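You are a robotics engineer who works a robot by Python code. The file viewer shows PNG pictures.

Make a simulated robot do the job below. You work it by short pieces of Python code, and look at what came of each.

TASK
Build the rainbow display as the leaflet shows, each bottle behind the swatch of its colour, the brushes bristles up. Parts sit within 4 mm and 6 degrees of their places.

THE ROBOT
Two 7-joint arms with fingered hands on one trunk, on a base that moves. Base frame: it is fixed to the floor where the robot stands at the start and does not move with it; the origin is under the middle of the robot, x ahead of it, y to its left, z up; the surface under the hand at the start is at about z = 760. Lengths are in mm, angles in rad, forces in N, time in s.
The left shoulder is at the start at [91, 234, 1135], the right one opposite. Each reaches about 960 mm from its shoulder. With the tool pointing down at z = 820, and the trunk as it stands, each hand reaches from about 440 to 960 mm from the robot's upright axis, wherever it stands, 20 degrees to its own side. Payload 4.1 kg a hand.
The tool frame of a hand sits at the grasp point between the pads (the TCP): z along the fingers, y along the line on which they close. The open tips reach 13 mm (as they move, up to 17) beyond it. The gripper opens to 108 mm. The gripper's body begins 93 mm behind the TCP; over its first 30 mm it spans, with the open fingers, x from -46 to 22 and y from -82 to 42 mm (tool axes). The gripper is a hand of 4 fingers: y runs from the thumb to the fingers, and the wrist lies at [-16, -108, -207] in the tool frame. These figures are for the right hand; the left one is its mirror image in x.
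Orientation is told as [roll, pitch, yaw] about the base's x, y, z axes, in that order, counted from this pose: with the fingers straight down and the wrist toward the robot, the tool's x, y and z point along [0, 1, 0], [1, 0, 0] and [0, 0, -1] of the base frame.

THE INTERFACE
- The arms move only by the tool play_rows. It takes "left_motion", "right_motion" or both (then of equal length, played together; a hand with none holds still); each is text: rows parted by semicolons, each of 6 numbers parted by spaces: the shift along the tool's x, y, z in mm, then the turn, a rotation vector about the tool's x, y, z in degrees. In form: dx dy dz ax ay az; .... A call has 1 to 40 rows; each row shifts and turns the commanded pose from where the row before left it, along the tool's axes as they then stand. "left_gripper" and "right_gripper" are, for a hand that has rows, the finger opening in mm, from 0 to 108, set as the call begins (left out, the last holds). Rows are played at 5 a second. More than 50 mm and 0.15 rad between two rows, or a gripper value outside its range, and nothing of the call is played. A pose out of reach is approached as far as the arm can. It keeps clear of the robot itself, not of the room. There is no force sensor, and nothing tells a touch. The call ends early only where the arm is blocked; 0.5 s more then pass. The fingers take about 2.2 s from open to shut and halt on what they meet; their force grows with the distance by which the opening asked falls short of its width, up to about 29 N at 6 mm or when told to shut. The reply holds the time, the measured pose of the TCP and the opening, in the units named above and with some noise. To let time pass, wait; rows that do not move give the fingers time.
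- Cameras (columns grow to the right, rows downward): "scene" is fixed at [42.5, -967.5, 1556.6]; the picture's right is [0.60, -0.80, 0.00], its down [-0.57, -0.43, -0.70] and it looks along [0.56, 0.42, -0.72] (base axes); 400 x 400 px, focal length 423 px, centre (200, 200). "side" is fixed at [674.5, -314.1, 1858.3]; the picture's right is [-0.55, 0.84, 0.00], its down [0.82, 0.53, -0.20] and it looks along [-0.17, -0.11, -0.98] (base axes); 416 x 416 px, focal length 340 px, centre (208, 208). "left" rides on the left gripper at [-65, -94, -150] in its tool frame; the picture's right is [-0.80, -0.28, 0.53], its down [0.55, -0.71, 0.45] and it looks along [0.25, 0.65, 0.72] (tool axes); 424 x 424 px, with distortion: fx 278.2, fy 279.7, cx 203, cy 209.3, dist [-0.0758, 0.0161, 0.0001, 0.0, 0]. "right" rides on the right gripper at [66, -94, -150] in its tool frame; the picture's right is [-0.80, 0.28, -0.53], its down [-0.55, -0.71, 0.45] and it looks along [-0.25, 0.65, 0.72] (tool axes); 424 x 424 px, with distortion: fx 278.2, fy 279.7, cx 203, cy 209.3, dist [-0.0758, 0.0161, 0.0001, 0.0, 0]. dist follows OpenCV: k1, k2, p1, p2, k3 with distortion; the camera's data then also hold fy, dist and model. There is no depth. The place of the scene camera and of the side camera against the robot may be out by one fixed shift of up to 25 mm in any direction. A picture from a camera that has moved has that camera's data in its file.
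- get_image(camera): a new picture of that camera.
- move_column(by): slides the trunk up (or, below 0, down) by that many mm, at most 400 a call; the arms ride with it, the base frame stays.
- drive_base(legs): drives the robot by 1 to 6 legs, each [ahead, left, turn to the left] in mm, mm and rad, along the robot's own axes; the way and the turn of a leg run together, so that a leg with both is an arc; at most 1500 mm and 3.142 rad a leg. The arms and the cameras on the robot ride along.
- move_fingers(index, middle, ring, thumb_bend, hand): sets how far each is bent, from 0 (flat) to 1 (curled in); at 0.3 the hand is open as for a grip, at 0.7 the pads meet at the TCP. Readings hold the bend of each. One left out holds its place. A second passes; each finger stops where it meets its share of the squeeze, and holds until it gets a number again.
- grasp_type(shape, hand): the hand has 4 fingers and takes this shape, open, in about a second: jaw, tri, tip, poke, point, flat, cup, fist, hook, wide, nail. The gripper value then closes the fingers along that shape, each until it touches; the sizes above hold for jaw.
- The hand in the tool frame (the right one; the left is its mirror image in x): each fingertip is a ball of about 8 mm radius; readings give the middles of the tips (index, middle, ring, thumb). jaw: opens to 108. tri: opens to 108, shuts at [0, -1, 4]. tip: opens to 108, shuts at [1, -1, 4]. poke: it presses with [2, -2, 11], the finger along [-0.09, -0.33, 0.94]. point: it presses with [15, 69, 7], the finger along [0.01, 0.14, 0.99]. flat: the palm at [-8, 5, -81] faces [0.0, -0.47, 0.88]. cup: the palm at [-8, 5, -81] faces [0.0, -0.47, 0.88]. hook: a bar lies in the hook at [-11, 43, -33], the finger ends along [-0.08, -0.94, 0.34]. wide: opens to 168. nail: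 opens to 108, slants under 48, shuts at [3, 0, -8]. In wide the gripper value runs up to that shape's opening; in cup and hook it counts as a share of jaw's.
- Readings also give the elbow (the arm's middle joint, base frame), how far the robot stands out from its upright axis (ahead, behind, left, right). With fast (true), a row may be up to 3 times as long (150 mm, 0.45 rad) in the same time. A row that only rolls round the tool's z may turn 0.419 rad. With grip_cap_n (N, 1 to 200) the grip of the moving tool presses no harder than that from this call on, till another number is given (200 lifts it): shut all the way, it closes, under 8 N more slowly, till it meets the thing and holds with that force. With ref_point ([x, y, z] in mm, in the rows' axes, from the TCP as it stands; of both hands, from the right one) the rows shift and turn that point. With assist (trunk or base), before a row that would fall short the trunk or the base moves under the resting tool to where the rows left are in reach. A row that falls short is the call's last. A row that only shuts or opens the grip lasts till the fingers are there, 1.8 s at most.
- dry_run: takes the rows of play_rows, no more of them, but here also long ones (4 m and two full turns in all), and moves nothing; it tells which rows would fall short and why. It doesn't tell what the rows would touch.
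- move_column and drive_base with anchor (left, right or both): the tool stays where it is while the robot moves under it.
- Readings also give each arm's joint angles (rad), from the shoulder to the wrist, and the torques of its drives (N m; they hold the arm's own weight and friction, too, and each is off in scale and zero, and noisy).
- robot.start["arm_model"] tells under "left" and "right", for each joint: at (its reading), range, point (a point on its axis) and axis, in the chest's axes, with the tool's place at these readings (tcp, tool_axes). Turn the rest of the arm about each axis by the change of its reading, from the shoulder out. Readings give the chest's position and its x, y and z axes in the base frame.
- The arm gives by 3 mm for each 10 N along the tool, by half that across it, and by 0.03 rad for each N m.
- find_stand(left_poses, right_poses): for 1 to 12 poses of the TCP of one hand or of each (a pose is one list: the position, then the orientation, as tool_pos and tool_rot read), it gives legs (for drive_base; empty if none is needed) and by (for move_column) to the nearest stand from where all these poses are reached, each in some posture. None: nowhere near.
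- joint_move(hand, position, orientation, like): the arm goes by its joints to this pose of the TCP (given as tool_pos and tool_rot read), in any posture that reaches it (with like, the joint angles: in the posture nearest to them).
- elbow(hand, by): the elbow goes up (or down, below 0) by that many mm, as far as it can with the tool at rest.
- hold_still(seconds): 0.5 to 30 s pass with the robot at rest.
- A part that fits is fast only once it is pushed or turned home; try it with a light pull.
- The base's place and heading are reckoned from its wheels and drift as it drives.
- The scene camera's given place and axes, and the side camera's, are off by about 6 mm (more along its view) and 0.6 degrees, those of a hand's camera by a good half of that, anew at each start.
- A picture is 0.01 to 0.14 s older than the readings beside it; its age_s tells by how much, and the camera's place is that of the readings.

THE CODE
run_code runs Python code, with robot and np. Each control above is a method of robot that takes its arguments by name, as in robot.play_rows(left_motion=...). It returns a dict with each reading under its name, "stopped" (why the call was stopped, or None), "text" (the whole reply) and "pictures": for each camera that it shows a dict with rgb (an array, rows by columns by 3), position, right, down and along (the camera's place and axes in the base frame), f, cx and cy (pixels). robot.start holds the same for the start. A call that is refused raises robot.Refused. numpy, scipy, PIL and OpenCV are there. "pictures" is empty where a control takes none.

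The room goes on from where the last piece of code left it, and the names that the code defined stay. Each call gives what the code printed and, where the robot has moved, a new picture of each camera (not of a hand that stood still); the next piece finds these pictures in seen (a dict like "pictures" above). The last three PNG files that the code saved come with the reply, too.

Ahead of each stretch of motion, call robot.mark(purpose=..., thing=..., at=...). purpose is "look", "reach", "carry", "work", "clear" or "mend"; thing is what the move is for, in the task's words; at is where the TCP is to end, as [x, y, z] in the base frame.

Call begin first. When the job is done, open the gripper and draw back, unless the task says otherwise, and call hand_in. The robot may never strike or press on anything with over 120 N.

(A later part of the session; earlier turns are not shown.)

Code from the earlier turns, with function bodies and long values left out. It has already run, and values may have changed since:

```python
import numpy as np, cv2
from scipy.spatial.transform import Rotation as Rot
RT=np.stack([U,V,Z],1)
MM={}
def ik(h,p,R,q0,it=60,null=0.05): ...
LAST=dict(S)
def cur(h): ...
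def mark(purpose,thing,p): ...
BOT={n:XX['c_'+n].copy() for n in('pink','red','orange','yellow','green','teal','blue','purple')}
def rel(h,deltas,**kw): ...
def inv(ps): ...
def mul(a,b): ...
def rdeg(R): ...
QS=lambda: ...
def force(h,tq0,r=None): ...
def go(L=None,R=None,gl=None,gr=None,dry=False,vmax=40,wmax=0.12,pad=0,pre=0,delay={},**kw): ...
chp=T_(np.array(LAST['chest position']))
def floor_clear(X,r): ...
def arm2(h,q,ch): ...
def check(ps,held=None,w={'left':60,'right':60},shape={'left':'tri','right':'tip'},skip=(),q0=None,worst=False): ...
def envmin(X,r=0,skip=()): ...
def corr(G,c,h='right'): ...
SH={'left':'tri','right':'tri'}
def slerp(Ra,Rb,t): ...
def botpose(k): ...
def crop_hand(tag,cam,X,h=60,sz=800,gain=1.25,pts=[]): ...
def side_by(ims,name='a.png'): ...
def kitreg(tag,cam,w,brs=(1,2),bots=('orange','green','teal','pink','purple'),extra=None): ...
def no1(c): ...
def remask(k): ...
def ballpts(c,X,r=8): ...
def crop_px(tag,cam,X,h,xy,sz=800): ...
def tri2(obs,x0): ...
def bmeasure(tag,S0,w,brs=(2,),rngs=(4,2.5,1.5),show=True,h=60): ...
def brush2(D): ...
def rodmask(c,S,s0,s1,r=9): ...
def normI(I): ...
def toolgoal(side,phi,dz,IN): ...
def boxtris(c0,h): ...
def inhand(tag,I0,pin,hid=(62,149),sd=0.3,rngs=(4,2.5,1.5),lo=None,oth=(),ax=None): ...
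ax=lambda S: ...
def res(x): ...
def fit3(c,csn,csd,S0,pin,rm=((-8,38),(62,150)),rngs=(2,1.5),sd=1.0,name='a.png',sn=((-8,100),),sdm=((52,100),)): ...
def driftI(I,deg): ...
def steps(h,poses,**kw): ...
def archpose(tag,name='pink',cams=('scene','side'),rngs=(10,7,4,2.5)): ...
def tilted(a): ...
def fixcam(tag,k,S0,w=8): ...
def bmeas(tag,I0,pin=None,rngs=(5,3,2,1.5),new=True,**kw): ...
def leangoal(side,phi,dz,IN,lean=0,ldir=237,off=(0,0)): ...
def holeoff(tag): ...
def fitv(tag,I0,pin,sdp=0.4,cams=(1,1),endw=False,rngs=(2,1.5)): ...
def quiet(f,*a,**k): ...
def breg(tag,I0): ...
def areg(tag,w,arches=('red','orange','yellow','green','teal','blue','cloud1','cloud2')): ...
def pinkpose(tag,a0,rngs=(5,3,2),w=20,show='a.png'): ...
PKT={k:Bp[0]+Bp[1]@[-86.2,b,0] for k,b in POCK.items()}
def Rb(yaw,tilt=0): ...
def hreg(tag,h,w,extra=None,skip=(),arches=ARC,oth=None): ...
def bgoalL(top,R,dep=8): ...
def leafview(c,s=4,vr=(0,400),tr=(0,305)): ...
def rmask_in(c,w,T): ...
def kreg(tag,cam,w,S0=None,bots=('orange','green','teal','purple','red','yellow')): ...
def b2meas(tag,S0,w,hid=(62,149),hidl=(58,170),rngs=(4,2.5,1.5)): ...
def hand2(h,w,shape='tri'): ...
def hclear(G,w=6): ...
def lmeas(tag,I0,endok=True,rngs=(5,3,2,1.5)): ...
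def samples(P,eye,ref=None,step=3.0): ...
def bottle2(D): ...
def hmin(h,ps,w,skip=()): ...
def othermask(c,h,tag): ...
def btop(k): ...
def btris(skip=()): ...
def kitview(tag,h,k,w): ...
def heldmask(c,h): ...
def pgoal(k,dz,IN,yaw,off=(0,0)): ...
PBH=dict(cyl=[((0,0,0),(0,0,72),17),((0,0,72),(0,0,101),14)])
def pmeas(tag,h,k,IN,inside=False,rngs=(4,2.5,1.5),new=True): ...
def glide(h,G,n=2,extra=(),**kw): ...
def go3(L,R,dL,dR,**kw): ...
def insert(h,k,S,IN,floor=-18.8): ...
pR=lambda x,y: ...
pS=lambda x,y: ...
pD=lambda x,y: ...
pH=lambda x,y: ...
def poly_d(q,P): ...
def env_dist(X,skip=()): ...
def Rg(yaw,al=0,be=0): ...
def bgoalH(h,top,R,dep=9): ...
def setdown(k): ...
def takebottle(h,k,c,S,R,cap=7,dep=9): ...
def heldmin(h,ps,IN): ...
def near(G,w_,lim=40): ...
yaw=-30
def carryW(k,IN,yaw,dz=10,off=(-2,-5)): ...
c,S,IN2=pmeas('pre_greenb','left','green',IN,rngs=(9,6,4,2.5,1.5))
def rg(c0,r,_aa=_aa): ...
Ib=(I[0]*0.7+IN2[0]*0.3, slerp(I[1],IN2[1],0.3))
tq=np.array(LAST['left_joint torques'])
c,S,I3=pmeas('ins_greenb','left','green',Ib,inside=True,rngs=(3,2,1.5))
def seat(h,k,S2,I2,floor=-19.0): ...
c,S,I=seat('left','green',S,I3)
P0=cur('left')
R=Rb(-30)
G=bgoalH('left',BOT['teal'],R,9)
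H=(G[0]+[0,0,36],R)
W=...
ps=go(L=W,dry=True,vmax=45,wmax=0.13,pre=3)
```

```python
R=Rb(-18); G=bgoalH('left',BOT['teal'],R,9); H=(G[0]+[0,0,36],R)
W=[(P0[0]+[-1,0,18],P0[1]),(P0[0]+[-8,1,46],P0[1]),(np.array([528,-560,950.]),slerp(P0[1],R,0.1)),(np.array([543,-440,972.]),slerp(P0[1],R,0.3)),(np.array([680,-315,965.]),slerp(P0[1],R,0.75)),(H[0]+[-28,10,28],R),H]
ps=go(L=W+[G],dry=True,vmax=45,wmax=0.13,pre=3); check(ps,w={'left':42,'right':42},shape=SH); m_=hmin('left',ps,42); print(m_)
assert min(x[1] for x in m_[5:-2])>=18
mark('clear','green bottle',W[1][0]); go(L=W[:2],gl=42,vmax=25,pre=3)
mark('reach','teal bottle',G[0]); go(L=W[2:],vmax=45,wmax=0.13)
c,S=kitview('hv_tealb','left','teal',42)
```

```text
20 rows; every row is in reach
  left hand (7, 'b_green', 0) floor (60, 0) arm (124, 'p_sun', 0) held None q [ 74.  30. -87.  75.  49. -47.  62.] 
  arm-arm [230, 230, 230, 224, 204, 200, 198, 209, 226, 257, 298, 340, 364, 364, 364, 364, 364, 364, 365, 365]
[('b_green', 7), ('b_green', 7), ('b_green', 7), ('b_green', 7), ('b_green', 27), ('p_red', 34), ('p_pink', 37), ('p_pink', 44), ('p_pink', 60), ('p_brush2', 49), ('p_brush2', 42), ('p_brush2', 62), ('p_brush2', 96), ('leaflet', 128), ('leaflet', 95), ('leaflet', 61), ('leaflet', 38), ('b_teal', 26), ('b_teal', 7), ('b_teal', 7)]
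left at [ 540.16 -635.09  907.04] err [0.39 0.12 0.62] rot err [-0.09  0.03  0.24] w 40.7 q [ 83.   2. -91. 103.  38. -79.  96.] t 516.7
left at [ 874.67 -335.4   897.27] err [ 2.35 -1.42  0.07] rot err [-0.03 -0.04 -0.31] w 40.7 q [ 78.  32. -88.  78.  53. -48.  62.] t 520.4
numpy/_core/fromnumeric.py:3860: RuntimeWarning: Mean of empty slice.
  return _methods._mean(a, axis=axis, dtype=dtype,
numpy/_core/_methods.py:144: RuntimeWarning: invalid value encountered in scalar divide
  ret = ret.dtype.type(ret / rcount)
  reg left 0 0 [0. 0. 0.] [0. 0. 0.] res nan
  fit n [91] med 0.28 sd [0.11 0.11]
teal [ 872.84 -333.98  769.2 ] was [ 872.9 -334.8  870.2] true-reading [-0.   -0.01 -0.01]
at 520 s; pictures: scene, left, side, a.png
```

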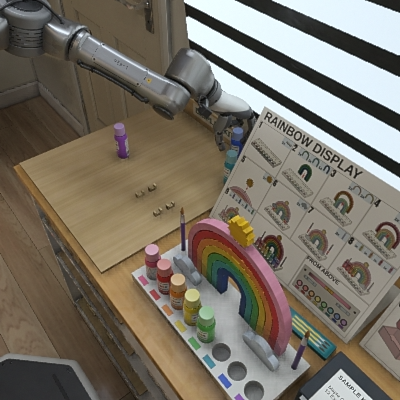

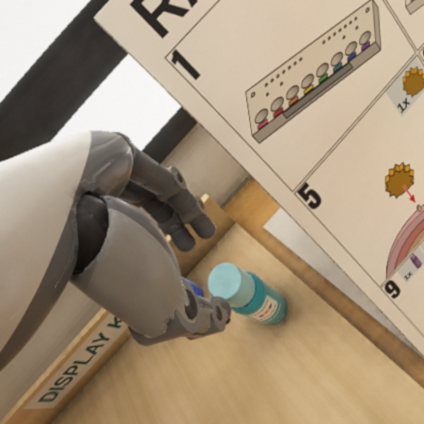

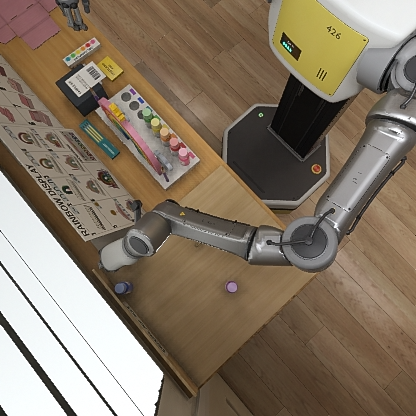

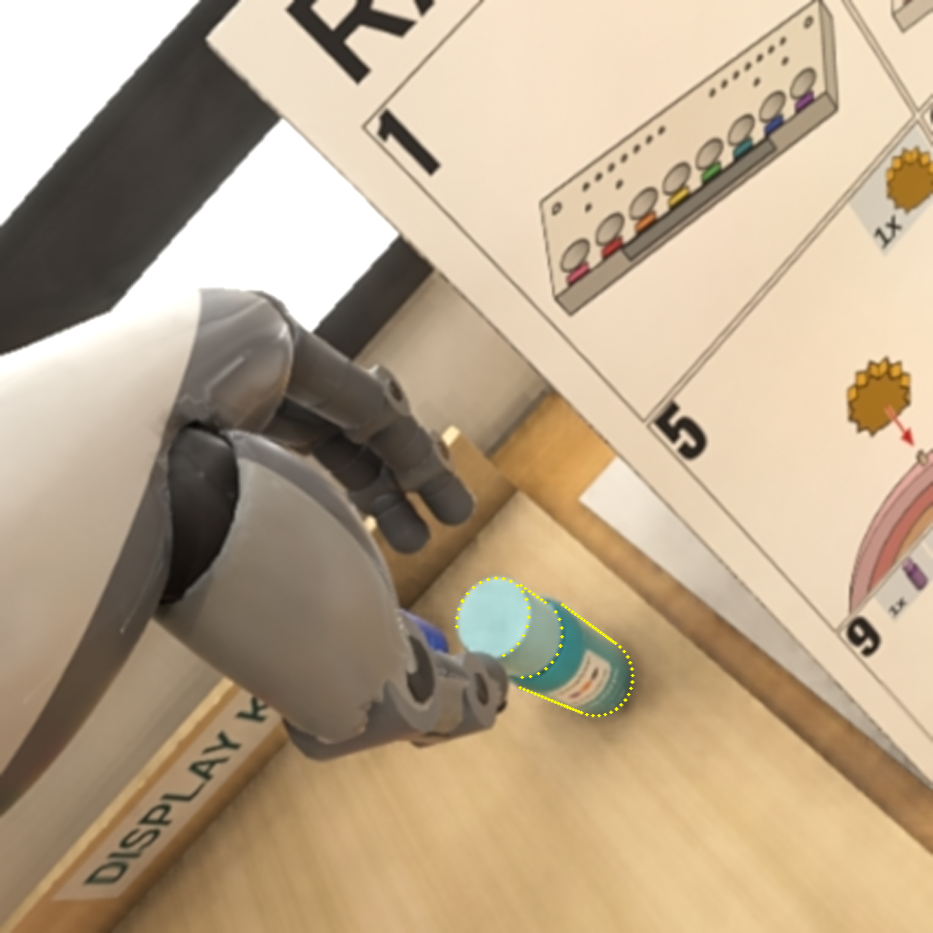

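```python
IN=takebottle('left','teal',c,S,R,cap=8,dep=9)
P0=cur('left')
def carryW(k,IN,yaw,dz=10,off=(-1,-3),first=None):
    G=pgoal(k,dz,IN,yaw,off=off); v=PKT[k][1]
    W=(first or [(P0[0]+[-2,2,25],P0[1]),(P0[0]+[-50,18,85],P0[1])])+[(np.array([670,-320,995.]),slerp(P0[1],G[1],0.35)),(np.array([538,-450,1000.]),slerp(P0[1],G[1],0.75)),(np.array([524,v+22,998.]),G[1]),(G[0]+[-8,-5,72],G[1]),(G[0]+[0,0,25],G[1]),G]
    return G,W
for yaw in(-30,-38):
    G,W=carryW('teal',IN,yaw)
    ps=go(L=W+[pgoal('teal',-19,IN,yaw)],dry=True,vmax=40,wmax=0.12)
    check(ps,held=('left',PBH,IN),w={'left':23,'right':42},shape=SH); print(hmin('left',ps,23)); print(heldmin('left',ps,IN)); print(near(pgoal('teal',-19,IN,yaw),42,30))
```

```text
left at [ 872.27 -334.66  860.27] err [ 0.01 -1.5  -0.93] rot err [-0.02 -0.16  0.15] w 40.7 q [ 75.  30. -89.  76.  49. -46.  63.] t 521.5
left w 19.4 tips [[-9.9, 15.2, 4.9], [9.8, 16.2, 4.1], [26.1, -8.0, -60.3], [1.8, -22.2, 2.6]] at [ 873.   -333.    860.27] t 522.8
force [-1.25  0.94  1.45]
  reg left 0 0 [0. 0. 0.] [0. 0. 0.] res nan
  fit n [74] med 0.15 sd [0.23 0.18 0.24 0.26]
moved [-0.02  1.31  0.  ] [ 0.25 -0.96 -0.  ] in hand: foot [ 0.18 -0.39 91.07] grip [-0.55 -1.57  3.08]
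22 rows; every row is in reach
  left hand (13, 'b_green', 21) floor (60, 21) arm (116, 'p_sun', 21) held (10, 'b_green', 21) q [ 84.  -5. -96.  89.  39. -70.  97.] 
  arm-arm [365, 364, 364, 364, 364, 364, 364, 364, 340, 302, 265, 234, 209, 194, 185, 175, 162, 167, 183, 189, 196, 200]
[('leaflet', 28), ('leaflet', 33), ('leaflet', 44), ('leaflet', 64), ('leaflet', 91), ('leaflet', 120), ('p_brush2', 129), ('p_brush2', 106), ('p_brush2', 84), ('p_brush2', 70), ('p_brush2', 73), ('p_brush2', 80), ('p_pink', 73), ('p_pink', 62), ('p_sun', 44), ('p_sun', 42), ('p_sun', 42), ('p_sun', 38), ('p_pink', 26), ('p_orange', 20), ('b_green', 15), ('b_green', 13)]
[('leaflet', 44), ('leaflet', 49), ('leaflet', 57), ('leaflet', 61), ('leaflet', 74), ('leaflet', 100), ('p_brush2', 115), ('p_brush2', 91), ('p_brush2', 65), ('p_brush2', 48), ('b_pink', 42), ('b_pink', 38), ('b_pink', 38), ('b_red', 38), ('b_orange', 38), ('b_yellow', 38), ('b_green', 37), ('b_green', 21), ('b_green', 21), ('b_green', 13), ('b_green', 11), ('b_green', 10)]
{'b_green': 13, 'p_teal': 21, 'p_green': 18, 'p_yellow': 17, 'p_orange': 18, 'p_red': 22, 'p_pink': 28, 'p_cloud1': 27}
22 rows; every row is in reach
  left hand (10, 'b_green', 21) floor (60, 21) arm (106, 'p_sun', 21) held (10, 'b_green', 21) q [ 82.  -4. -95.  90.  38. -65.  89.] 
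  arm-arm [365, 364, 364, 364, 364, 364, 364, 364, 343, 306, 270, 239, 214, 197, 186, 180, 173, 177, 181, 186, 193, 197]
[('leaflet', 28), ('leaflet', 33), ('leaflet', 44), ('leaflet', 64), ('leaflet', 90), ('leaflet', 120), ('p_brush2', 128), ('p_brush2', 105), ('p_brush2', 83), ('p_brush2', 69), ('p_brush2', 72), ('p_brush2', 80), ('p_pink', 72), ('p_sun', 61), ('p_sun', 44), ('p_sun', 39), ('p_sun', 41), ('p_sun', 39), ('p_pink', 25), ('p_red', 18), ('b_green', 12), ('b_green', 10)]
[('leaflet', 44), ('leaflet', 49), ('leaflet', 57), ('leaflet', 61), ('leaflet', 74), ('leaflet', 100), ('p_brush2', 115), ('p_brush2', 92), ('p_brush2', 65), ('p_brush2', 48), ('b_pink', 42), ('b_pink', 38), ('b_pink', 38), ('b_red', 38), ('b_orange', 38), ('b_yellow', 38), ('b_green', 37), ('b_green', 21), ('b_green', 21), ('b_green', 13), ('b_green', 11), ('b_green', 10)]
{'b_green': 9, 'p_teal': 22, 'p_green': 16, 'p_yellow': 16, 'p_orange': 18, 'p_red': 20, 'p_pink': 24, 'p_cloud1': 28}
at 523 s; pictures: scene, left, side, a.png
```

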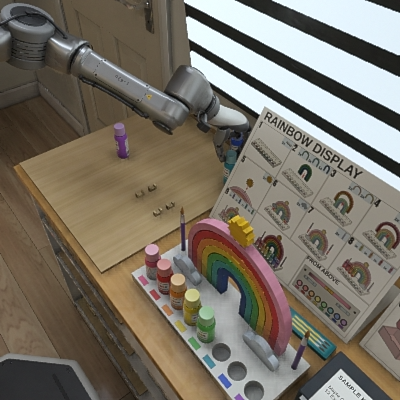

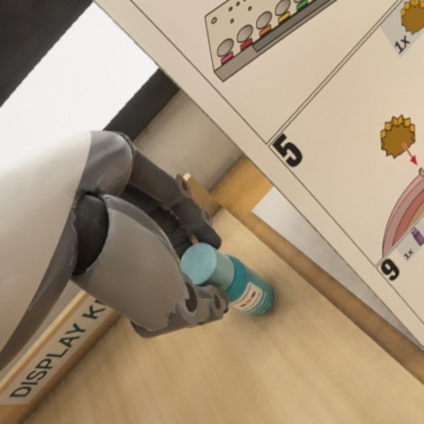

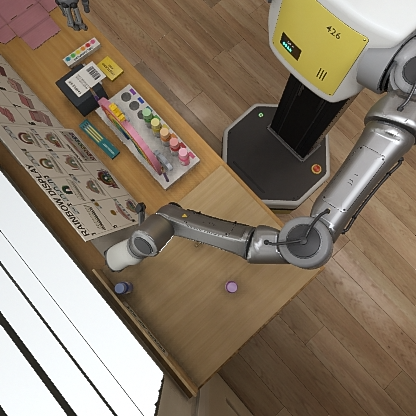

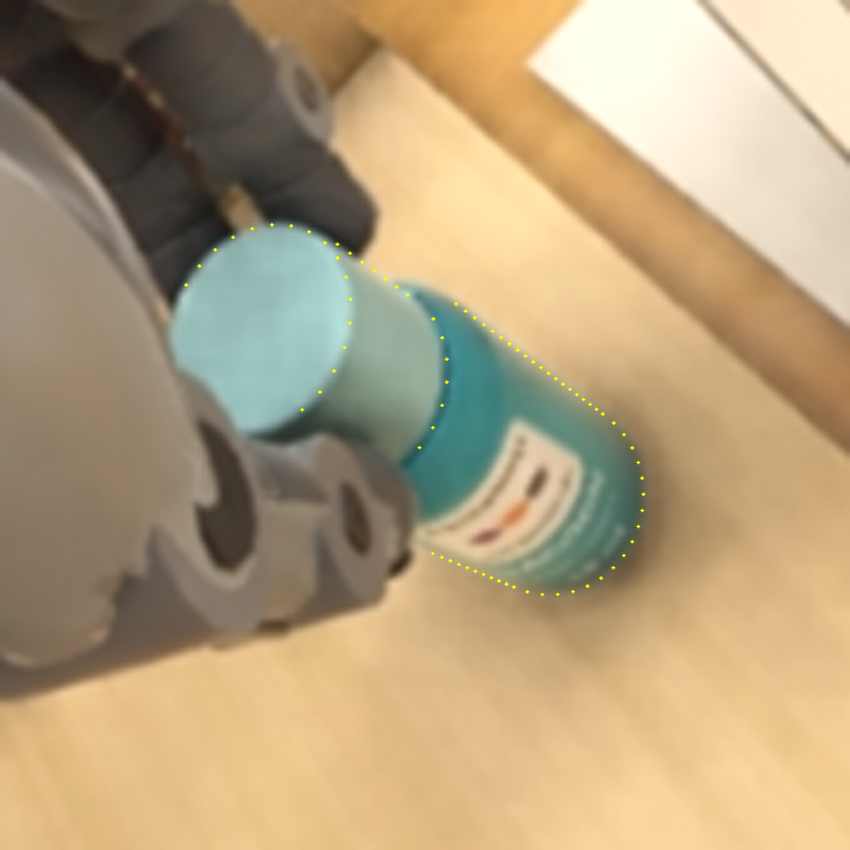

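```python
yaw=-28; G,W=carryW('teal',IN,yaw,dz=11,off=(-0.5,-1.5))
mark('carry','teal bottle',pgoal('teal',-19,IN,yaw)[0]); go(L=W,vmax=38,wmax=0.12)
c,S,IN2=pmeas('pre_tealb','left','teal',IN,rngs=(9,6,4,2.5,1.5))
```

```text
left at [ 544.37 -684.05  888.77] err [-3.26  0.27 -1.3 ] rot err [ 0.08 -0.07 -0.24] w 18.8 q [ 92.  -5. -97.  92.  45. -69. 103.] t 527.9
teal foot rel pocket [-5.36 -0.04 10.17] tilt [ 1.17 -2.76] | in hand foot [ 1.95 -3.78 90.6 ] change [ 1.78 -3.4  -0.47] n [78, 85, 55] true-reading [ 0.17 -2.67 -0.05]
at 528 s; pictures: scene, left, side, a.png
```

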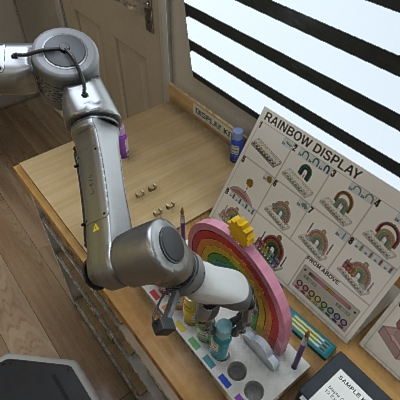

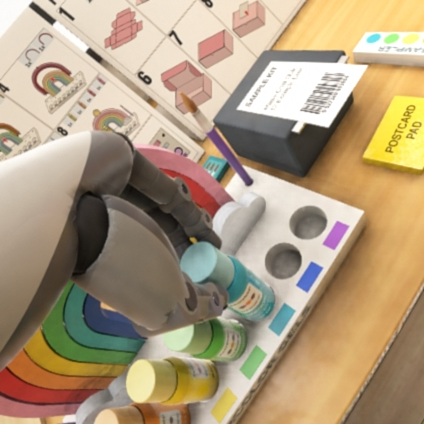

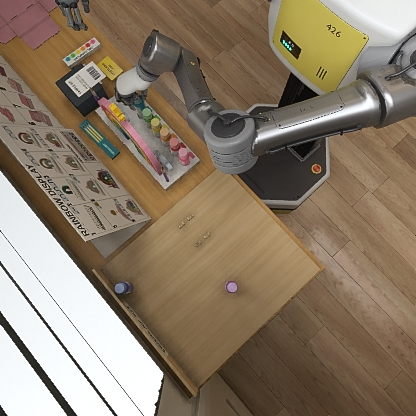

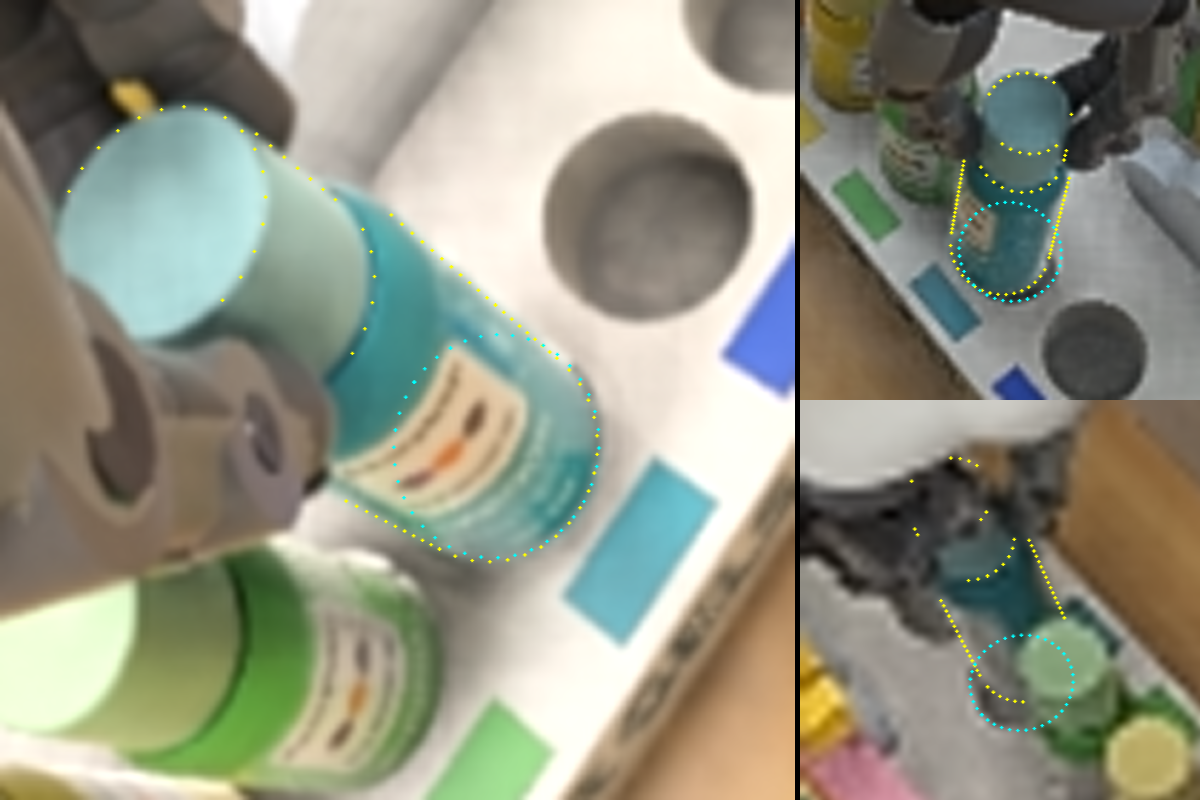

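```python
G=corr(pgoal('teal',4.0,IN2,yaw),c,'left'); print(G[0]-cur('left')[0],rdeg(G[1]@cur('left')[1].T)); print(near(pgoal('teal',-19,IN2,yaw),42,25))
glide('left',G,n=3)
c,S,I=pmeas('al_tealb','left','teal',IN2,rngs=(4,3,2,1.5))
```

```text
[ 3.51  4.41 -6.16] [-2.76 -1.17 -0.01]
{'b_green': 13, 'p_teal': 21, 'p_green': 20, 'p_yellow': 18, 'p_orange': 19, 'p_red': 24}
left at [ 549.58 -679.62  882.57] w 17.2 tips [[-8.9, 16.0, 5.0], [9.8, 16.2, 4.1], [27.6, -4.9, -70.9], [0.5, -22.0, 3.4]] t 529.0 None
teal foot rel pocket [2.27 0.52 3.85] tilt [-0.69  0.16] | in hand foot [ 2.09 -2.86 90.81] change [0.14 0.93 0.21] n [78, 84, 42] true-reading [-0.2  -2.01  0.16]
at 529 s; pictures: scene, left, side, a.png
```

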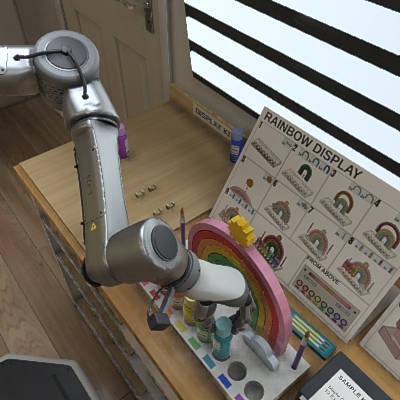

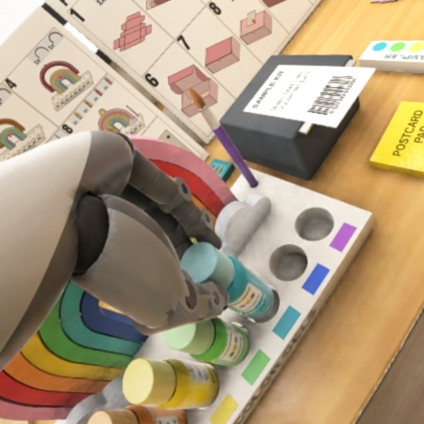

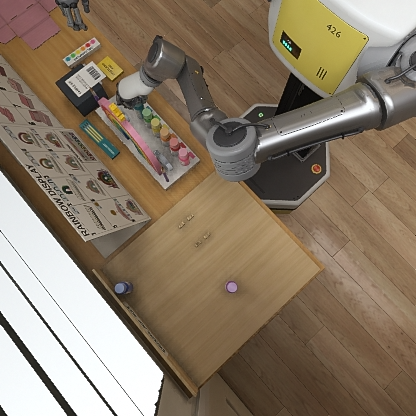

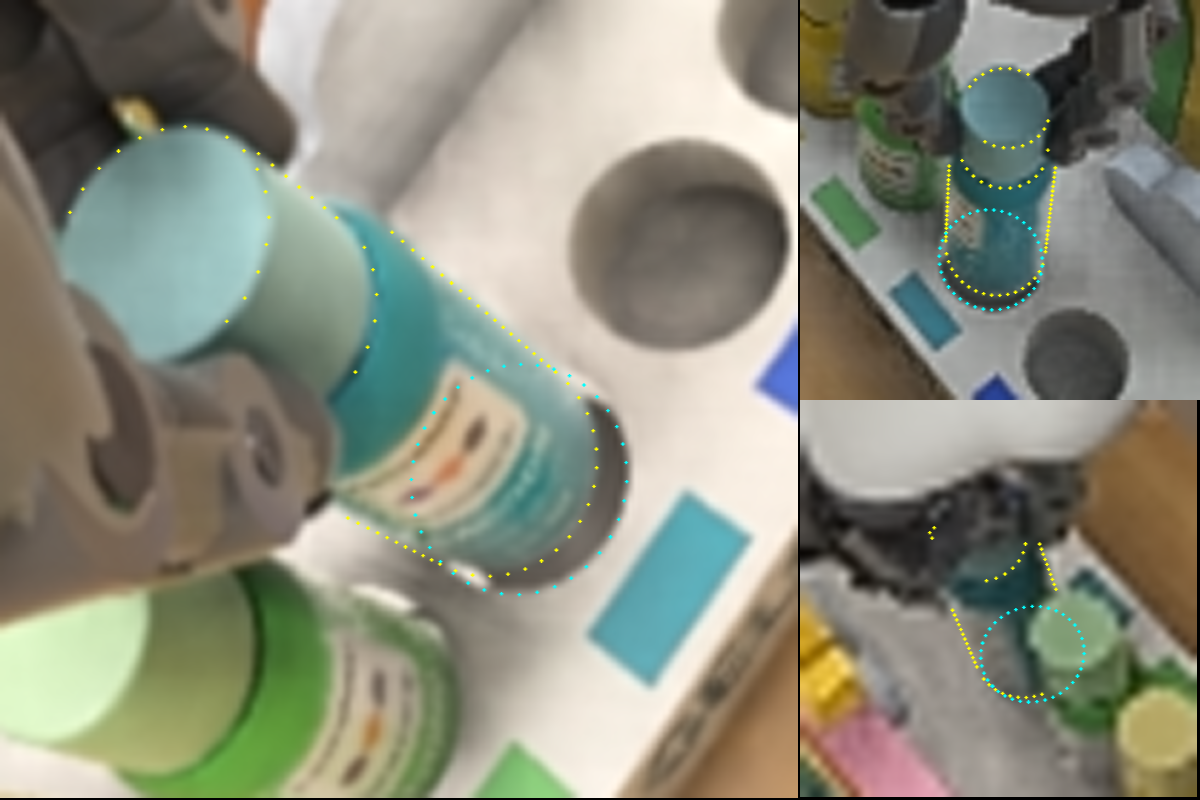

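```python
c,S,I,ok=insert('left','teal',(S[0]+[-0.7,-0.1,0],S[1]),I,floor=-19.2); print(ok)
```

```text
left at [ 547.28 -680.41  874.43] w 17.1 tips [[-10.2, 15.6, 4.8], [9.8, 16.2, 4.1], [27.6, -4.9, -70.9], [0.5, -22.0, 3.4]] tq [21.14, 1.91, 7.03, -0.47, -1.13, -0.11, 0.08] t 530.1
force [-1.07  1.75  2.29]
teal foot rel pocket [-1.06 -0.35 -4.12] tilt [-0.4  -0.09] | in hand foot [ 1.84 -3.74 90.41] change [-0.25 -0.89 -0.4 ] n [61, 67, 28] true-reading [-0.39 -2.12 -0.05]
cap offset [-1.67 -0.48]
left at [ 548.28 -681.48  859.33] w 16.6 tips [[-10.2, 15.6, 4.8], [9.0, 15.8, 4.9], [27.6, -4.9, -70.9], [0.5, -22.0, 3.4]] tq [20.57, 1.19, 6.3, -0.89, -0.7, -0.11, -0.03] t 531.1
force [-1.18  2.08  4.86]
teal foot rel pocket [ -1.66  -0.07 -17.92] tilt [ 0.28 -0.05] | in hand foot [ 0.78 -5.05 89.95] change [-1.07 -1.3  -0.47] n [53, 60, 21] true-reading [-0.64 -0.61  0.8 ]
True
at 531 s; pictures: scene, left, side, a.png
```

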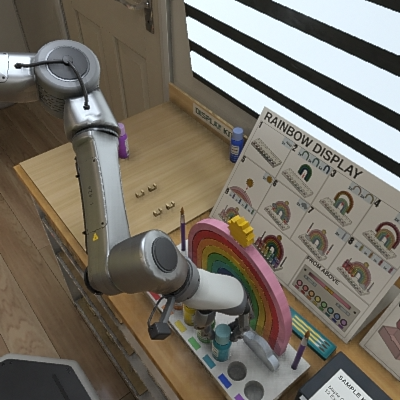

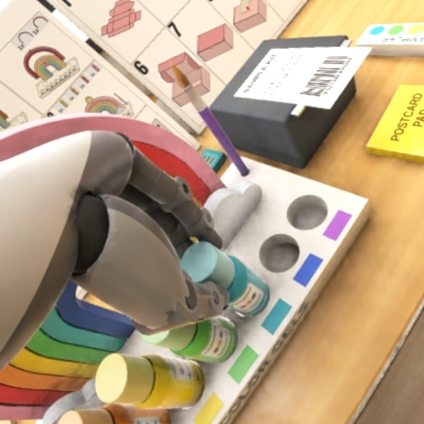

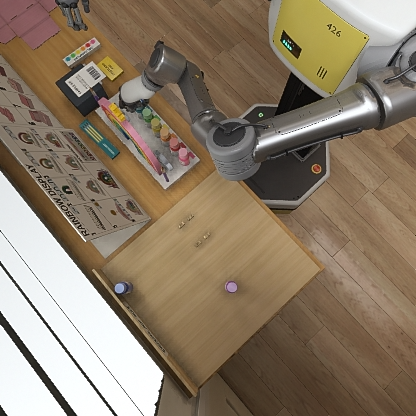

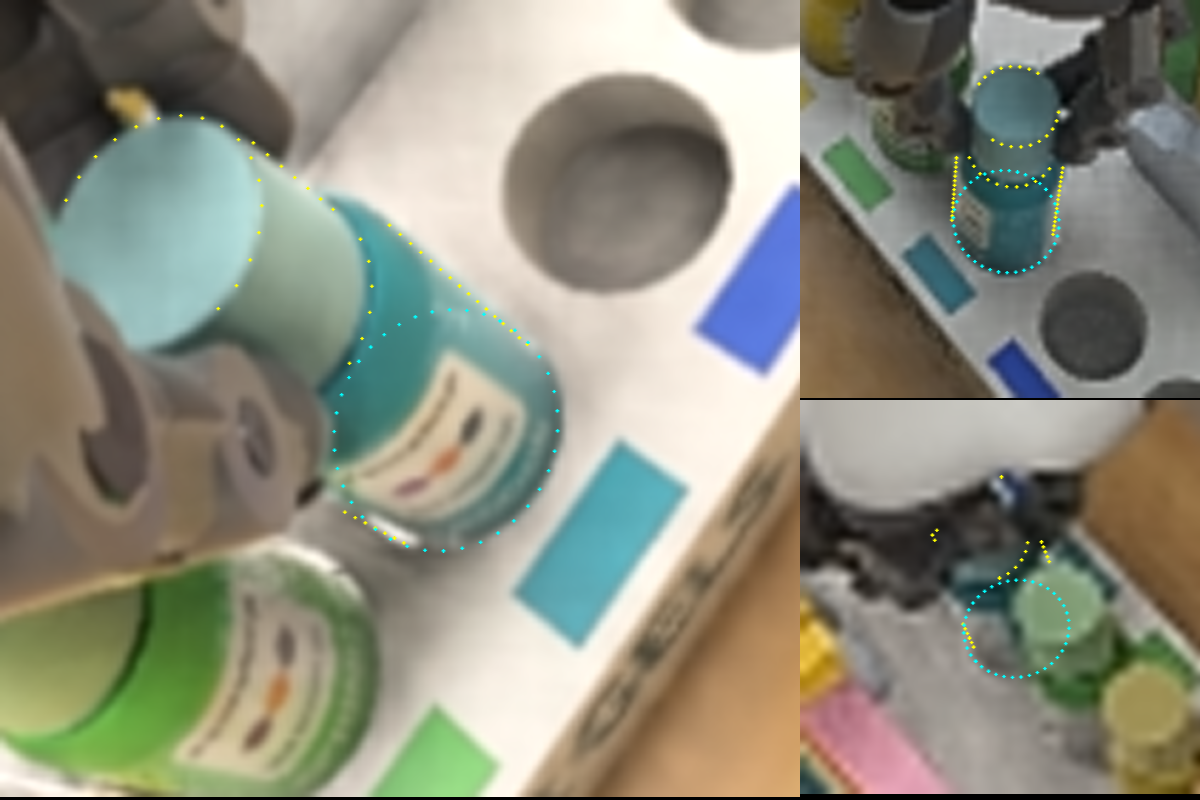

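```python
setdown('teal'); P0=cur('left'); print(near(P0,42,25)); print(chp, LAST.keys())
res=[]
for yw in(-50,-60,-70,-80,-90,-100,-110):
  for al in(10,15,20,25,30):
    for be in(0,-6,6):
        R=Rg(yw,al,be); G=bgoalH('left',BOT['blue'],R,8)
        d1=near(G,42,500); d2=near((G[0]+[0,0,30],R),42,500); d1.pop('b_blue'); d2.pop('b_blue')
        m=min(list(d1.items())+list(d2.items()),key=lambda t:t[1]); res.append((yw,al,be,m))
for al in(10,15,20,25,30):
    print(al,sorted([r for r in res if r[1]==al],key=lambda r:-r[3][1])[:5]); print('   be0',[(r[0],r[3][1]) for r in res if r[1]==al and r[2]==0])
```

```text
{'b_green': 13, 'b_teal': 6, 'p_teal': 21, 'p_green': 19, 'p_yellow': 18, 'p_orange': 19, 'p_red': 25}
[  90.74 -364.54 1216.5 ] dict_keys(['stopped', 'text', 't', 'left_tool_pos', 'left_tool_rot', 'left_width', 'left_shape', 'left_bend', 'left_fingertips', 'left_joint angles', 'left_joint torques', 'left_elbow', 'right_tool_pos', 'right_tool_rot', 'right_width', 'right_shape', 'right_bend', 'right_fingertips', 'right_joint angles', 'right_joint torques', 'right_elbow', 'trunk travel left (down, up)', 'robot x, y, heading', 'stands out', 'chest position', 'chest axes', 'pictures', 'arm_model', "left joints allow a turn about the tool's z of", "right joints allow a turn about the tool's z of", 'left hand out of reach, approached as far as the arm can'])
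10 [(-90, 10, 0, ('pane', -2)), (-90, 10, -6, ('pane', -2)), (-90, 10, 6, ('pane', -3)), (-80, 10, -6, ('pane', -6)), (-80, 10, 0, ('pane', -7))]
   be0 [(-50, -12), (-60, -12), (-70, -11), (-80, -7), (-90, -2), (-100, -16), (-110, -35)]
15 [(-100, 15, 6, ('pane', 3)), (-90, 15, 0, ('pane', 2)), (-90, 15, -6, ('pane', 2)), (-100, 15, 0, ('pane', 2)), (-90, 15, 6, ('pane', 1))]
   be0 [(-50, -11), (-60, -10), (-70, -7), (-80, -3), (-90, 2), (-100, 2), (-110, -18)]
20 [(-110, 20, 6, ('pane', 10)), (-100, 20, 6, ('pane', 8)), (-100, 20, 0, ('pane', 7)), (-90, 20, 0, ('pane', 6)), (-90, 20, -6, ('pane', 6))]
   be0 [(-50, -9), (-60, -6), (-70, -3), (-80, 2), (-90, 6), (-100, 7), (-110, -1)]
25 [(-110, 25, 6, ('pane', 14)), (-110, 25, 0, ('pane', 13)), (-100, 25, 6, ('pane', 12)), (-100, 25, 0, ('pane', 11)), (-100, 25, -6, ('pane', 11))]
   be0 [(-50, -5), (-60, -2), (-70, 2), (-80, 6), (-90, 10), (-100, 11), (-110, 13)]
30 [(-110, 30, 6, ('pane', 18)), (-110, 30, 0, ('pane', 17)), (-100, 30, 0, ('pane', 16)), (-100, 30, 6, ('pane', 16)), (-90, 30, 0, ('pane', 15))]
   be0 [(-50, -1), (-60, 2), (-70, 6), (-80, 11), (-90, 15), (-100, 16), (-110, 17)]
at 531 s; pictures: none, as the robot has not moved
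```

```python
q0=np.array(QS()['left']); print(np.degrees(MM['left']['rng']).round())
for al in(30,24,15):
    R=Rg(-90,al,0); G=bgoalH('left',BOT['blue'],R,8); INb=mul(inv(G),(BOT['blue']-[0,0,101],np.eye(3)))
    for yw in(-10,-20,-30,-40,-50):
        out=[]
        for dz in(-19,60,120):
            P=pgoal('blue',dz,INb,yw); q,e,m=ik('left',P[0]-chp,P[1],q0); out.append((round(e,1),round(np.degrees(m)),np.degrees(q).round().astype(int).tolist() if dz<0 else ''))
        P=pgoal('blue',-19,INb,yw); print(al,yw,out,near(P,40,22))
G=bgoalH('left',BOT['purple'],Rb(-30),9); INp=mul(inv(G),(BOT['purple']-[0,0,101],np.eye(3)))
for yw in(-20,-30,-40,-50):
    out=[]
    for dz in(-19,60,120):
        P=pgoal('purple',dz,INp,yw); q,e,m=ik('left',P[0]-chp,P[1],q0); out.append((round(e,1),round(np.degrees(m)),np.degrees(q).round().astype(int).tolist() if dz<0 else ''))
    P=pgoal('purple',-19,INp,yw); print('purple',yw,out,near(P,40,22))
```

```text
[[ -66.  170.]
 [ -23.  147.]
 [-147.  147.]
 [   2.  144.]
 [-164.  164.]
 [-115.  115.]
 [-172.  172.]]
30 -10 [(208.6, 0, [95, -23, -102, 39, 63, -91, 84]), (192.2, 0, ''), (138.5, 0, '')] {'p_cloud1': 19}
30 -20 [(202.2, 0, [94, -23, -101, 51, 57, -89, 82]), (119.9, 0, ''), (59.1, 0, '')] {'b_teal': 19}
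30 -30 [(130.5, 0, [92, -23, -100, 58, 50, -85, 78]), (45.6, 0, ''), (0.0, 1, '')] {'b_teal': 14}
30 -40 [(54.9, 0, [90, -23, -100, 65, 43, -82, 73]), (0.0, 2, ''), (0.0, 5, '')] {'b_teal': 9}
30 -50 [(0.0, 1, [87, -22, -99, 71, 37, -78, 68]), (0.0, 6, ''), (0.0, 9, '')] {'b_teal': 3}
24 -10 [(202.0, 0, [96, -23, -100, 50, 62, -89, 91]), (120.5, 0, ''), (61.7, 0, '')] {'p_pink': 22, 'p_cloud1': 20}
24 -20 [(134.5, 0, [94, -23, -100, 56, 56, -85, 87]), (49.4, 0, ''), (0.0, 1, '')] {'b_teal': 19}
24 -30 [(63.9, 0, [92, -23, -99, 63, 50, -82, 82]), (0.0, 1, ''), (0.0, 5, '')] {'b_teal': 14}
24 -40 [(0.0, 1, [90, -22, -99, 69, 44, -78, 77]), (0.0, 5, ''), (0.0, 9, '')] {'b_teal': 9}
24 -50 [(0.0, 4, [87, -19, -98, 74, 38, -74, 70]), (0.0, 9, ''), (0.0, 12, '')] {'b_teal': 3}
15 -10 [(92.6, 0, [94, -23, -98, 59, 59, -84, 99]), (4.9, 0, ''), (0.0, 3, '')] {'p_red': 22, 'p_pink': 21, 'p_cloud1': 21}
15 -20 [(25.4, 0, [93, -23, -98, 65, 53, -81, 94]), (0.0, 3, ''), (0.0, 7, '')] {'b_teal': 19, 'p_cloud1': 22}
15 -30 [(0.0, 2, [90, -21, -97, 70, 47, -77, 87]), (0.0, 7, ''), (0.0, 10, '')] {'b_teal': 14}
15 -40 [(0.0, 6, [88, -17, -97, 75, 42, -73, 80]), (0.0, 10, ''), (0.0, 13, '')] {'b_teal': 8}
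15 -50 [(0.0, 9, [85, -14, -95, 78, 38, -68, 71]), (0.0, 13, ''), (0.0, 16, '')] {'b_teal': 3}
purple -20 [(0.0, 0, [88, -23, -95, 64, 46, -71, 98]), (0.0, 5, ''), (0.0, 8, '')] {}
purple -30 [(0.0, 3, [86, -20, -94, 67, 44, -66, 90]), (0.0, 8, ''), (0.0, 11, '')] {}
purple -40 [(0.0, 6, [84, -17, -93, 69, 43, -60, 81]), (0.0, 10, ''), (0.0, 13, '')] {}
purple -50 [(0.0, 8, [83, -15, -92, 70, 44, -55, 70]), (0.0, 12, ''), (0.0, 15, '')] {}
at 531 s; pictures: none, as the robot has not moved
```

```python
print(LAST['trunk travel left (down, up)'], LAST['stands out'], LAST['right_elbow'], LAST['left_elbow'], cur('right')[0])
R=Rg(-95,28,0); G=bgoalH('left',BOT['blue'],R,8); INb=mul(inv(G),(BOT['blue']-[0,0,101],np.eye(3))); print(near(G,42,40))
for dzc in(0,-60,-100,-140,-180):
    ch=chp+[0,0,dzc]
    q,e,m=ik('left',G[0]-ch,G[1],np.radians([70,45,-75,85,80,-40,0])); Xa,ra=arm2('left',q,ch); print('trunk',dzc,'pick',round(e,1),round(np.degrees(m)),np.degrees(q).round(),envmin(Xa,ra),floor_clear(Xa,ra).min().round())
    for nm,IN_,yws in(('blue',INb,(-25,-32,-38)),('purple',INp,(-25,-35))):
      for yw in yws:
        P=pgoal(nm,-19,IN_,yw); q,e,m=ik('left',P[0]-ch,P[1],q0); Xa,ra=arm2('left',q,ch); print('   ',nm,yw,round(e,1),round(np.degrees(m)),np.degrees(q).round(),envmin(Xa,ra),floor_clear(Xa,ra).min().round())
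```

```text
[-725.0, 215.0] [518.0, 289.0, 318.0, 715.0] [-93.8, -926.2, 1005.6] [426.7, -409.2, 1172.2] [ 506.16 -950.37  963.71]
{'b_blue': 7, 'wall': 29, 'pane': 15, 'kitback': 22}
trunk 0 pick 0.0 37 [ 67.  20. -44.  39.  89. -56. -90.] ('pane', 67) 236.0
    blue -25 144.9 0 [  93.  -23. -100.   57.   53.  -86.   82.] ('p_sun', 115) 213.0
    blue -32 94.1 0 [  92.  -23. -100.   61.   49.  -83.   78.] ('p_sun', 139) 213.0
    blue -38 49.0 0 [  90.  -23. -100.   65.   45.  -81.   75.] ('b_teal', 155) 207.0
    purple -25 0.0 2 [ 87. -21. -94.  65.  45. -68.  94.] ('p_sun', 144) 222.0
    purple -35 0.0 4 [ 85. -19. -93.  68.  43. -63.  85.] ('p_sun', 128) 222.0
trunk -60 pick 0.0 47 [ 69.  25. -47.  49.  90. -57. -81.] ('pane', 66) 202.0
    blue -25 80.7 0 [106. -23. -98.  62.  64. -85.  84.] ('p_sun', 155) 225.0
    blue -32 28.9 0 [105. -23. -98.  68.  60. -82.  81.] ('b_teal', 168) 212.0
    blue -38 0.0 1 [104. -22. -98.  72.  56. -80.  79.] ('b_teal', 172) 205.0
    purple -25 0.0 5 [ 97. -18. -92.  72.  53. -69.  97.] ('p_sun', 145) 222.0
    purple -35 0.0 8 [ 95. -15. -91.  74.  51. -64.  88.] ('p_sun', 128) 221.0
trunk -100 pick 0.0 50 [ 72.  28. -48.  52.  91. -59. -78.] ('pane', 66) 180.0
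    blue -25 37.5 0 [114. -23. -96.  65.  70. -84.  84.] ('b_teal', 172) 218.0
    blue -32 0.0 1 [113. -22. -96.  71.  66. -81.  82.] ('b_teal', 175) 206.0
    blue -38 0.0 3 [111. -20. -96.  75.  62. -79.  79.] ('b_teal', 172) 205.0
    purple -25 0.0 8 [103. -15. -91.  74.  58. -69.  97.] ('p_sun', 145) 222.0
    purple -35 0.0 10 [101. -13. -90.  77.  56. -64.  88.] ('p_sun', 128) 221.0
trunk -140 pick 0.0 52 [ 74.  29. -48.  54.  92. -61. -75.] ('pane', 66) 160.0
    blue -25 0.0 0 [120. -23. -94.  67.  75. -83.  83.] ('b_teal', 179) 207.0
    blue -32 0.0 3 [119. -20. -94.  73.  71. -81.  81.] ('b_teal', 175) 206.0
    blue -38 0.0 6 [117. -17. -94.  77.  66. -78.  79.] ('b_teal', 172) 205.0
    purple -25 0.0 10 [109. -13. -89.  76.  63. -69.  97.] ('p_sun', 145) 222.0
    purple -35 0.0 12 [106. -11. -88.  79.  61. -64.  88.] ('p_sun', 128) 221.0
trunk -180 pick 0.0 51 [ 77.  31. -48.  55.  93. -64. -73.] ('pane', 66) 141.0
    blue -25 0.0 3 [125. -20. -92.  68.  79. -84.  81.] ('b_teal', 179) 206.0
    blue -32 0.0 6 [123. -17. -92.  74.  75. -81.  79.] ('b_teal', 176) 205.0
    blue -38 0.0 8 [122. -15. -92.  78.  71. -78.  77.] ('b_teal', 172) 204.0
    purple -25 0.0 12 [114. -11. -87.  77.  68. -69.  96.] ('p_sun', 145) 222.0
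    purple -35 0.0 14 [111.  -9. -86.  79.  66. -65.  87.] ('p_sun', 128) 221.0
at 531 s; pictures: none, as the robot has not moved
```

```python
R0_=np.array([[0,1,0],[1,0,0],[0,0,-1.]]).T
def pose6(P): return [round(float(x),3) for x in np.r_[RT@P[0],Rot.from_matrix(RT@P[1]@R0_.T).as_euler('xyz')]]
print(pose6(cur('left')),LAST['left_tool_pos'],LAST['left_tool_rot'])
Gp=bgoalH('left',BOT['purple'],Rb(-30),9)
for yw in(-30,-38,-44):
    print(yw,robot.find_stand(left_poses=[pose6(G),pose6(pgoal('blue',-19,INb,yw)),pose6(pgoal('blue',60,INb,yw)),pose6(Gp),pose6(pgoal('purple',-19,INp,-35))])['text'])
rs_=np.random.RandomState(0); lo,hi=MM['left']['rng'].T
for yw in(-30,-38):
    P=pgoal('blue',-19,INb,yw); sol=[]
    for i in range(40):
        q,e,m=ik('left',P[0]-chp,P[1],lo+(hi-lo)*rs_.rand(7),it=80)
        if e<1: sol.append((round(np.degrees(m)),np.degrees(q).round().astype(int).tolist()))
    print(yw,sorted(sol)[::-1][:4])
for sh in([0,-60,0],[0,-100,0],[-50,-60,0],[0,-140,0]):
    ch=chp+sh; q,e,m=ik('left',G[0]-ch,G[1],np.radians([70,45,-75,85,80,-40,0])); print(sh,'pick',round(e,1),round(np.degrees(m)),np.degrees(q).round())
    for nm,IN_,yws in(('blue',INb,(-25,-35)),('purple',INp,(-30,))):
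      for yw in yws:
        P=pgoal(nm,-19,IN_,yw); q,e,m=ik('left',P[0]-ch,P[1],q0); print('   ',nm,yw,round(e,1),round(np.degrees(m)),np.degrees(q).round())
```

```text
[353.221, -800.161, 859.329, -0.038, -0.027, -0.751] [352.8, -798.9, 860.7] [-0.036, -0.028, -0.755]
-30 legs: [[0.0, 0.0, -0.524]]
by: -100.0
-38 legs: [[0.0, 0.0, -0.524]]
by: -100.0
-44 legs: [[0.0, 0.0, -0.524]]
by: -100.0
-30 []
-38 []
[0, -60, 0] pick 0.0 37 [ 66.  24. -41.  39.  91. -59. -95.]
    blue -25 0.0 2 [  95.  -21. -103.   75.   54.  -88.   91.]
    blue -35 0.0 6 [  92.  -17. -102.   81.   46.  -85.   85.]
    purple -30 0.0 13 [ 81. -10. -93.  83.  38. -72.  93.]
[0, -100, 0] pick 0.0 33 [  66.   25.  -37.   35.   91.  -62. -100.]
    blue -25 0.0 8 [  97.  -15. -105.   86.   54.  -89.   96.]
    blue -35 0.0 12 [  93.  -11. -104.   91.   45.  -87.   90.]
    purple -30 0.0 19 [ 79.  -4. -93.  92.  35. -75.  94.]
[-50, -60, 0] pick 50.5 16 [  73.   17.  -37.   18.   92.  -60. -107.]
    blue -25 0.0 3 [  91.  -20. -101.   68.   50.  -85.   83.]
    blue -35 0.0 7 [  88.  -16. -100.   74.   42.  -82.   77.]
    purple -30 0.0 13 [ 81. -10. -91.  76.  39. -67.  86.]
[0, -140, 0] pick 0.0 25 [  67.   25.  -32.   27.   90.  -66. -108.]
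    blue -25 0.0 14 [  98.   -9. -107.   95.   53.  -89.  101.]
    blue -35 0.0 17 [  93.   -6. -106.   99.   44.  -88.   93.]
    purple -30 0.0 25 [ 76.   2. -93.  99.  32. -77.  94.]
at 531 s; pictures: scene, side
```

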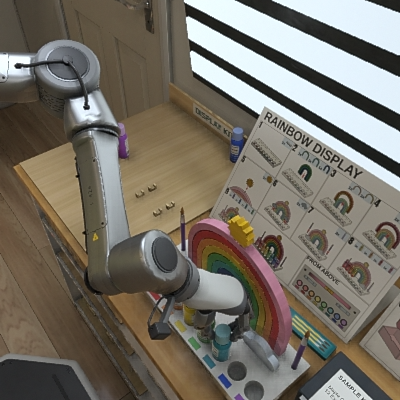

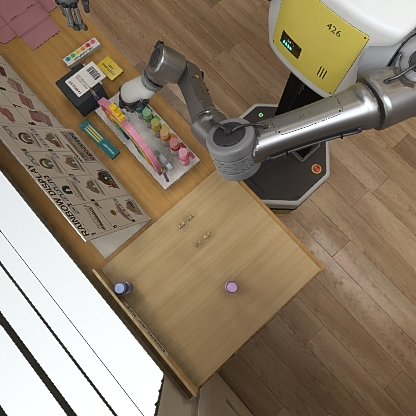

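```python
R=Rg(-95,28,0); G=bgoalH('left',BOT['blue'],R,8); H=(G[0]+[-10,0,34],R)
W=[(P0[0]+[-1,0,18],P0[1]),(P0[0]+[-8,1,46],P0[1]),(np.array([526,-590,948.]),slerp(P0[1],R,0.1)),(np.array([545,-440,974.]),slerp(P0[1],R,0.3)),(np.array([690,-305,962.]),slerp(P0[1],R,0.65)),(H[0]+[-70,4,22],R),H]
ps=go(L=W+[G],dry=True,vmax=45,wmax=0.13,pre=3); check(ps,w={'left':42,'right':42},shape=SH,worst=True); m_=hmin('left',ps,42); print(m_)
```

```text
23 rows; every row is in reach
  left hand (6, 'b_teal', 0) floor (58, 0) arm (67, 'pane', 22) held None q [  82.   20. -143.   28.   34.   45.   43.] [114, 115, 125, 156, 182, 174, 227, 237, 189, 163, 80, 67]
  arm-arm [205, 205, 205, 203, 199, 195, 189, 192, 205, 228, 262, 307, 358, 363, 363, 363, 363, 362, 362, 363, 363, 364, 364]
[('b_teal', 6), ('b_teal', 6), ('b_teal', 6), ('b_teal', 6), ('b_teal', 19), ('p_red', 33), ('p_pink', 39), ('p_pink', 43), ('p_pink', 46), ('p_pink', 55), ('p_brush2', 55), ('p_brush2', 46), ('p_brush2', 47), ('p_brush2', 72), ('p_brush2', 102), ('leaflet', 120), ('leaflet', 95), ('leaflet', 75), ('leaflet', 65), ('b_blue', 50), ('b_blue', 20), ('b_blue', 7), ('b_blue', 7)]
at 531 s; pictures: scene, side
```

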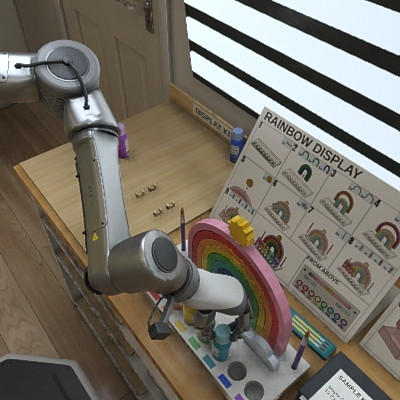

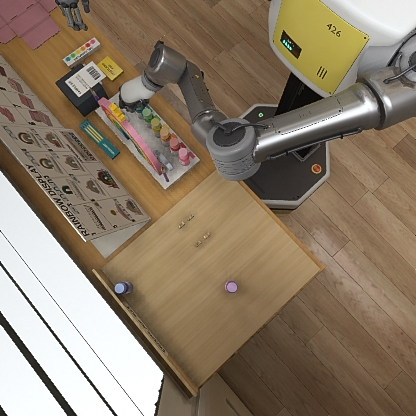

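```python
def qtrace(ps,h='left',ch=None,null=0.01,q=None):
    ch=chp if ch is None else ch; q=np.array(QS()[h]) if q is None else q
    for i,(p,R_) in enumerate(ps[h]):
        q,e,m=ik(h,p-ch,R_,q,it=12,null=null)
        if i%2==0 or i==len(ps[h])-1: print(i,p.round(),np.degrees(q).round(),round(e,1),round(np.degrees(m)))
qtrace(ps)
W=[(P0[0]+[-1,0,18],P0[1]),(P0[0]+[-8,1,46],P0[1]),(np.array([526,-590,948.]),Rb(-32)),(np.array([545,-440,974.]),Rb(-45)),(np.array([690,-300,962.]),Rg(-72,6)),(H[0]+[-75,6,22],Rg(-92,23)),H]
ps=go(L=W+[G],dry=True,vmax=45,wmax=0.13,pre=3); check(ps,w={'left':42,'right':42},shape=SH,worst=True); m_=hmin('left',ps,42); print(m_); qtrace(ps)
```

```text
0 [ 548. -681.  859.] [  88.   -5. -100.   91.   38.  -67.  106.] 0.0 18
2 [ 548. -681.  859.] [  87.   -5. -100.   91.   38.  -68.  105.] 0.0 18
4 [ 542. -681.  897.] [ 89.  -3. -96.  95.  40. -71. 104.] 0.0 20
6 [ 529. -608.  939.] [ 91.   8. -95. 113.  38. -75. 103.] 0.0 31
8 [ 535. -522.  960.] [ 91.  22. -98. 127.  33. -73.  98.] 0.0 17
10 [ 556. -439.  971.] [  90.   37. -101.  135.   28.  -65.   87.] 0.0 9
12 [ 615. -375.  968.] [  89.   49. -104.  131.   25.  -48.   70.] 0.0 13
14 [ 683. -319.  961.] [  90.   56. -109.  122.   27.  -28.   51.] 0.0 22
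16 [ 764. -290.  944.] [  94.   52. -118.  105.   34.   -8.   35.] 0.0 29
18 [ 849. -273.  922.] [  98.   41. -132.   82.   37.   16.   28.] 0.0 15
20 [ 933. -273.  896.] [  91.   26. -142.   47.   37.   38.   37.] 0.0 5
22 [ 947. -273.  862.] [  82.   20. -143.   28.   34.   45.   43.] 0.0 4
23 rows; every row is in reach
  left hand (6, 'b_teal', 0) floor (58, 0) arm (67, 'pane', 22) held None q [ 74.  23. -69.  37. 115. -48. -94.] [114, 115, 125, 156, 183, 174, 227, 248, 225, 151, 80, 67]
  arm-arm [205, 205, 205, 203, 199, 196, 192, 197, 212, 236, 273, 320, 363, 363, 363, 362, 362, 363, 364, 364, 364, 365, 365]
[('b_teal', 6), ('b_teal', 6), ('b_teal', 6), ('b_teal', 6), ('b_teal', 19), ('p_red', 32), ('p_pink', 38), ('p_pink', 39), ('p_pink', 42), ('p_pink', 53), ('p_brush2', 52), ('p_brush2', 43), ('p_brush2', 48), ('p_brush2', 74), ('p_brush2', 106), ('leaflet', 122), ('leaflet', 96), ('leaflet', 77), ('leaflet', 66), ('b_blue', 49), ('b_blue', 21), ('b_blue', 7), ('b_blue', 7)]
0 [ 548. -681.  859.] [  88.   -5. -100.   91.   38.  -67.  106.] 0.0 18
2 [ 548. -681.  859.] [  87.   -5. -100.   91.   38.  -68.  105.] 0.0 18
4 [ 542. -680.  898.] [ 89.  -3. -96.  95.  40. -71. 104.] 0.0 20
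6 [ 529. -607.  939.] [ 91.   8. -94. 112.  42. -76. 103.] 0.0 31
8 [ 535. -521.  960.] [ 90.  23. -95. 126.  39. -72.  97.] 0.0 18
10 [ 556. -438.  971.] [ 89.  38. -96. 133.  38. -61.  84.] 0.0 11
12 [ 615. -373.  968.] [  89.   50. -100.  128.   43.  -42.   61.] 0.0 16
14 [ 682. -315.  961.] [  95.   54. -109.  119.   60.  -24.   32.] 0.0 25
16 [ 762. -286.  944.] [ 103.   48. -119.  104.   99.  -10.  -15.] 0.0 28
18 [ 848. -270.  922.] [ 84.  45. -93.  83. 112. -29. -55.] 0.0 52
20 [ 932. -273.  896.] [ 77.  31. -76.  53. 116. -42. -83.] 0.0 48
22 [ 947. -273.  862.] [ 74.  23. -69.  37. 115. -48. -94.] 0.0 35
at 531 s; pictures: scene, side
```

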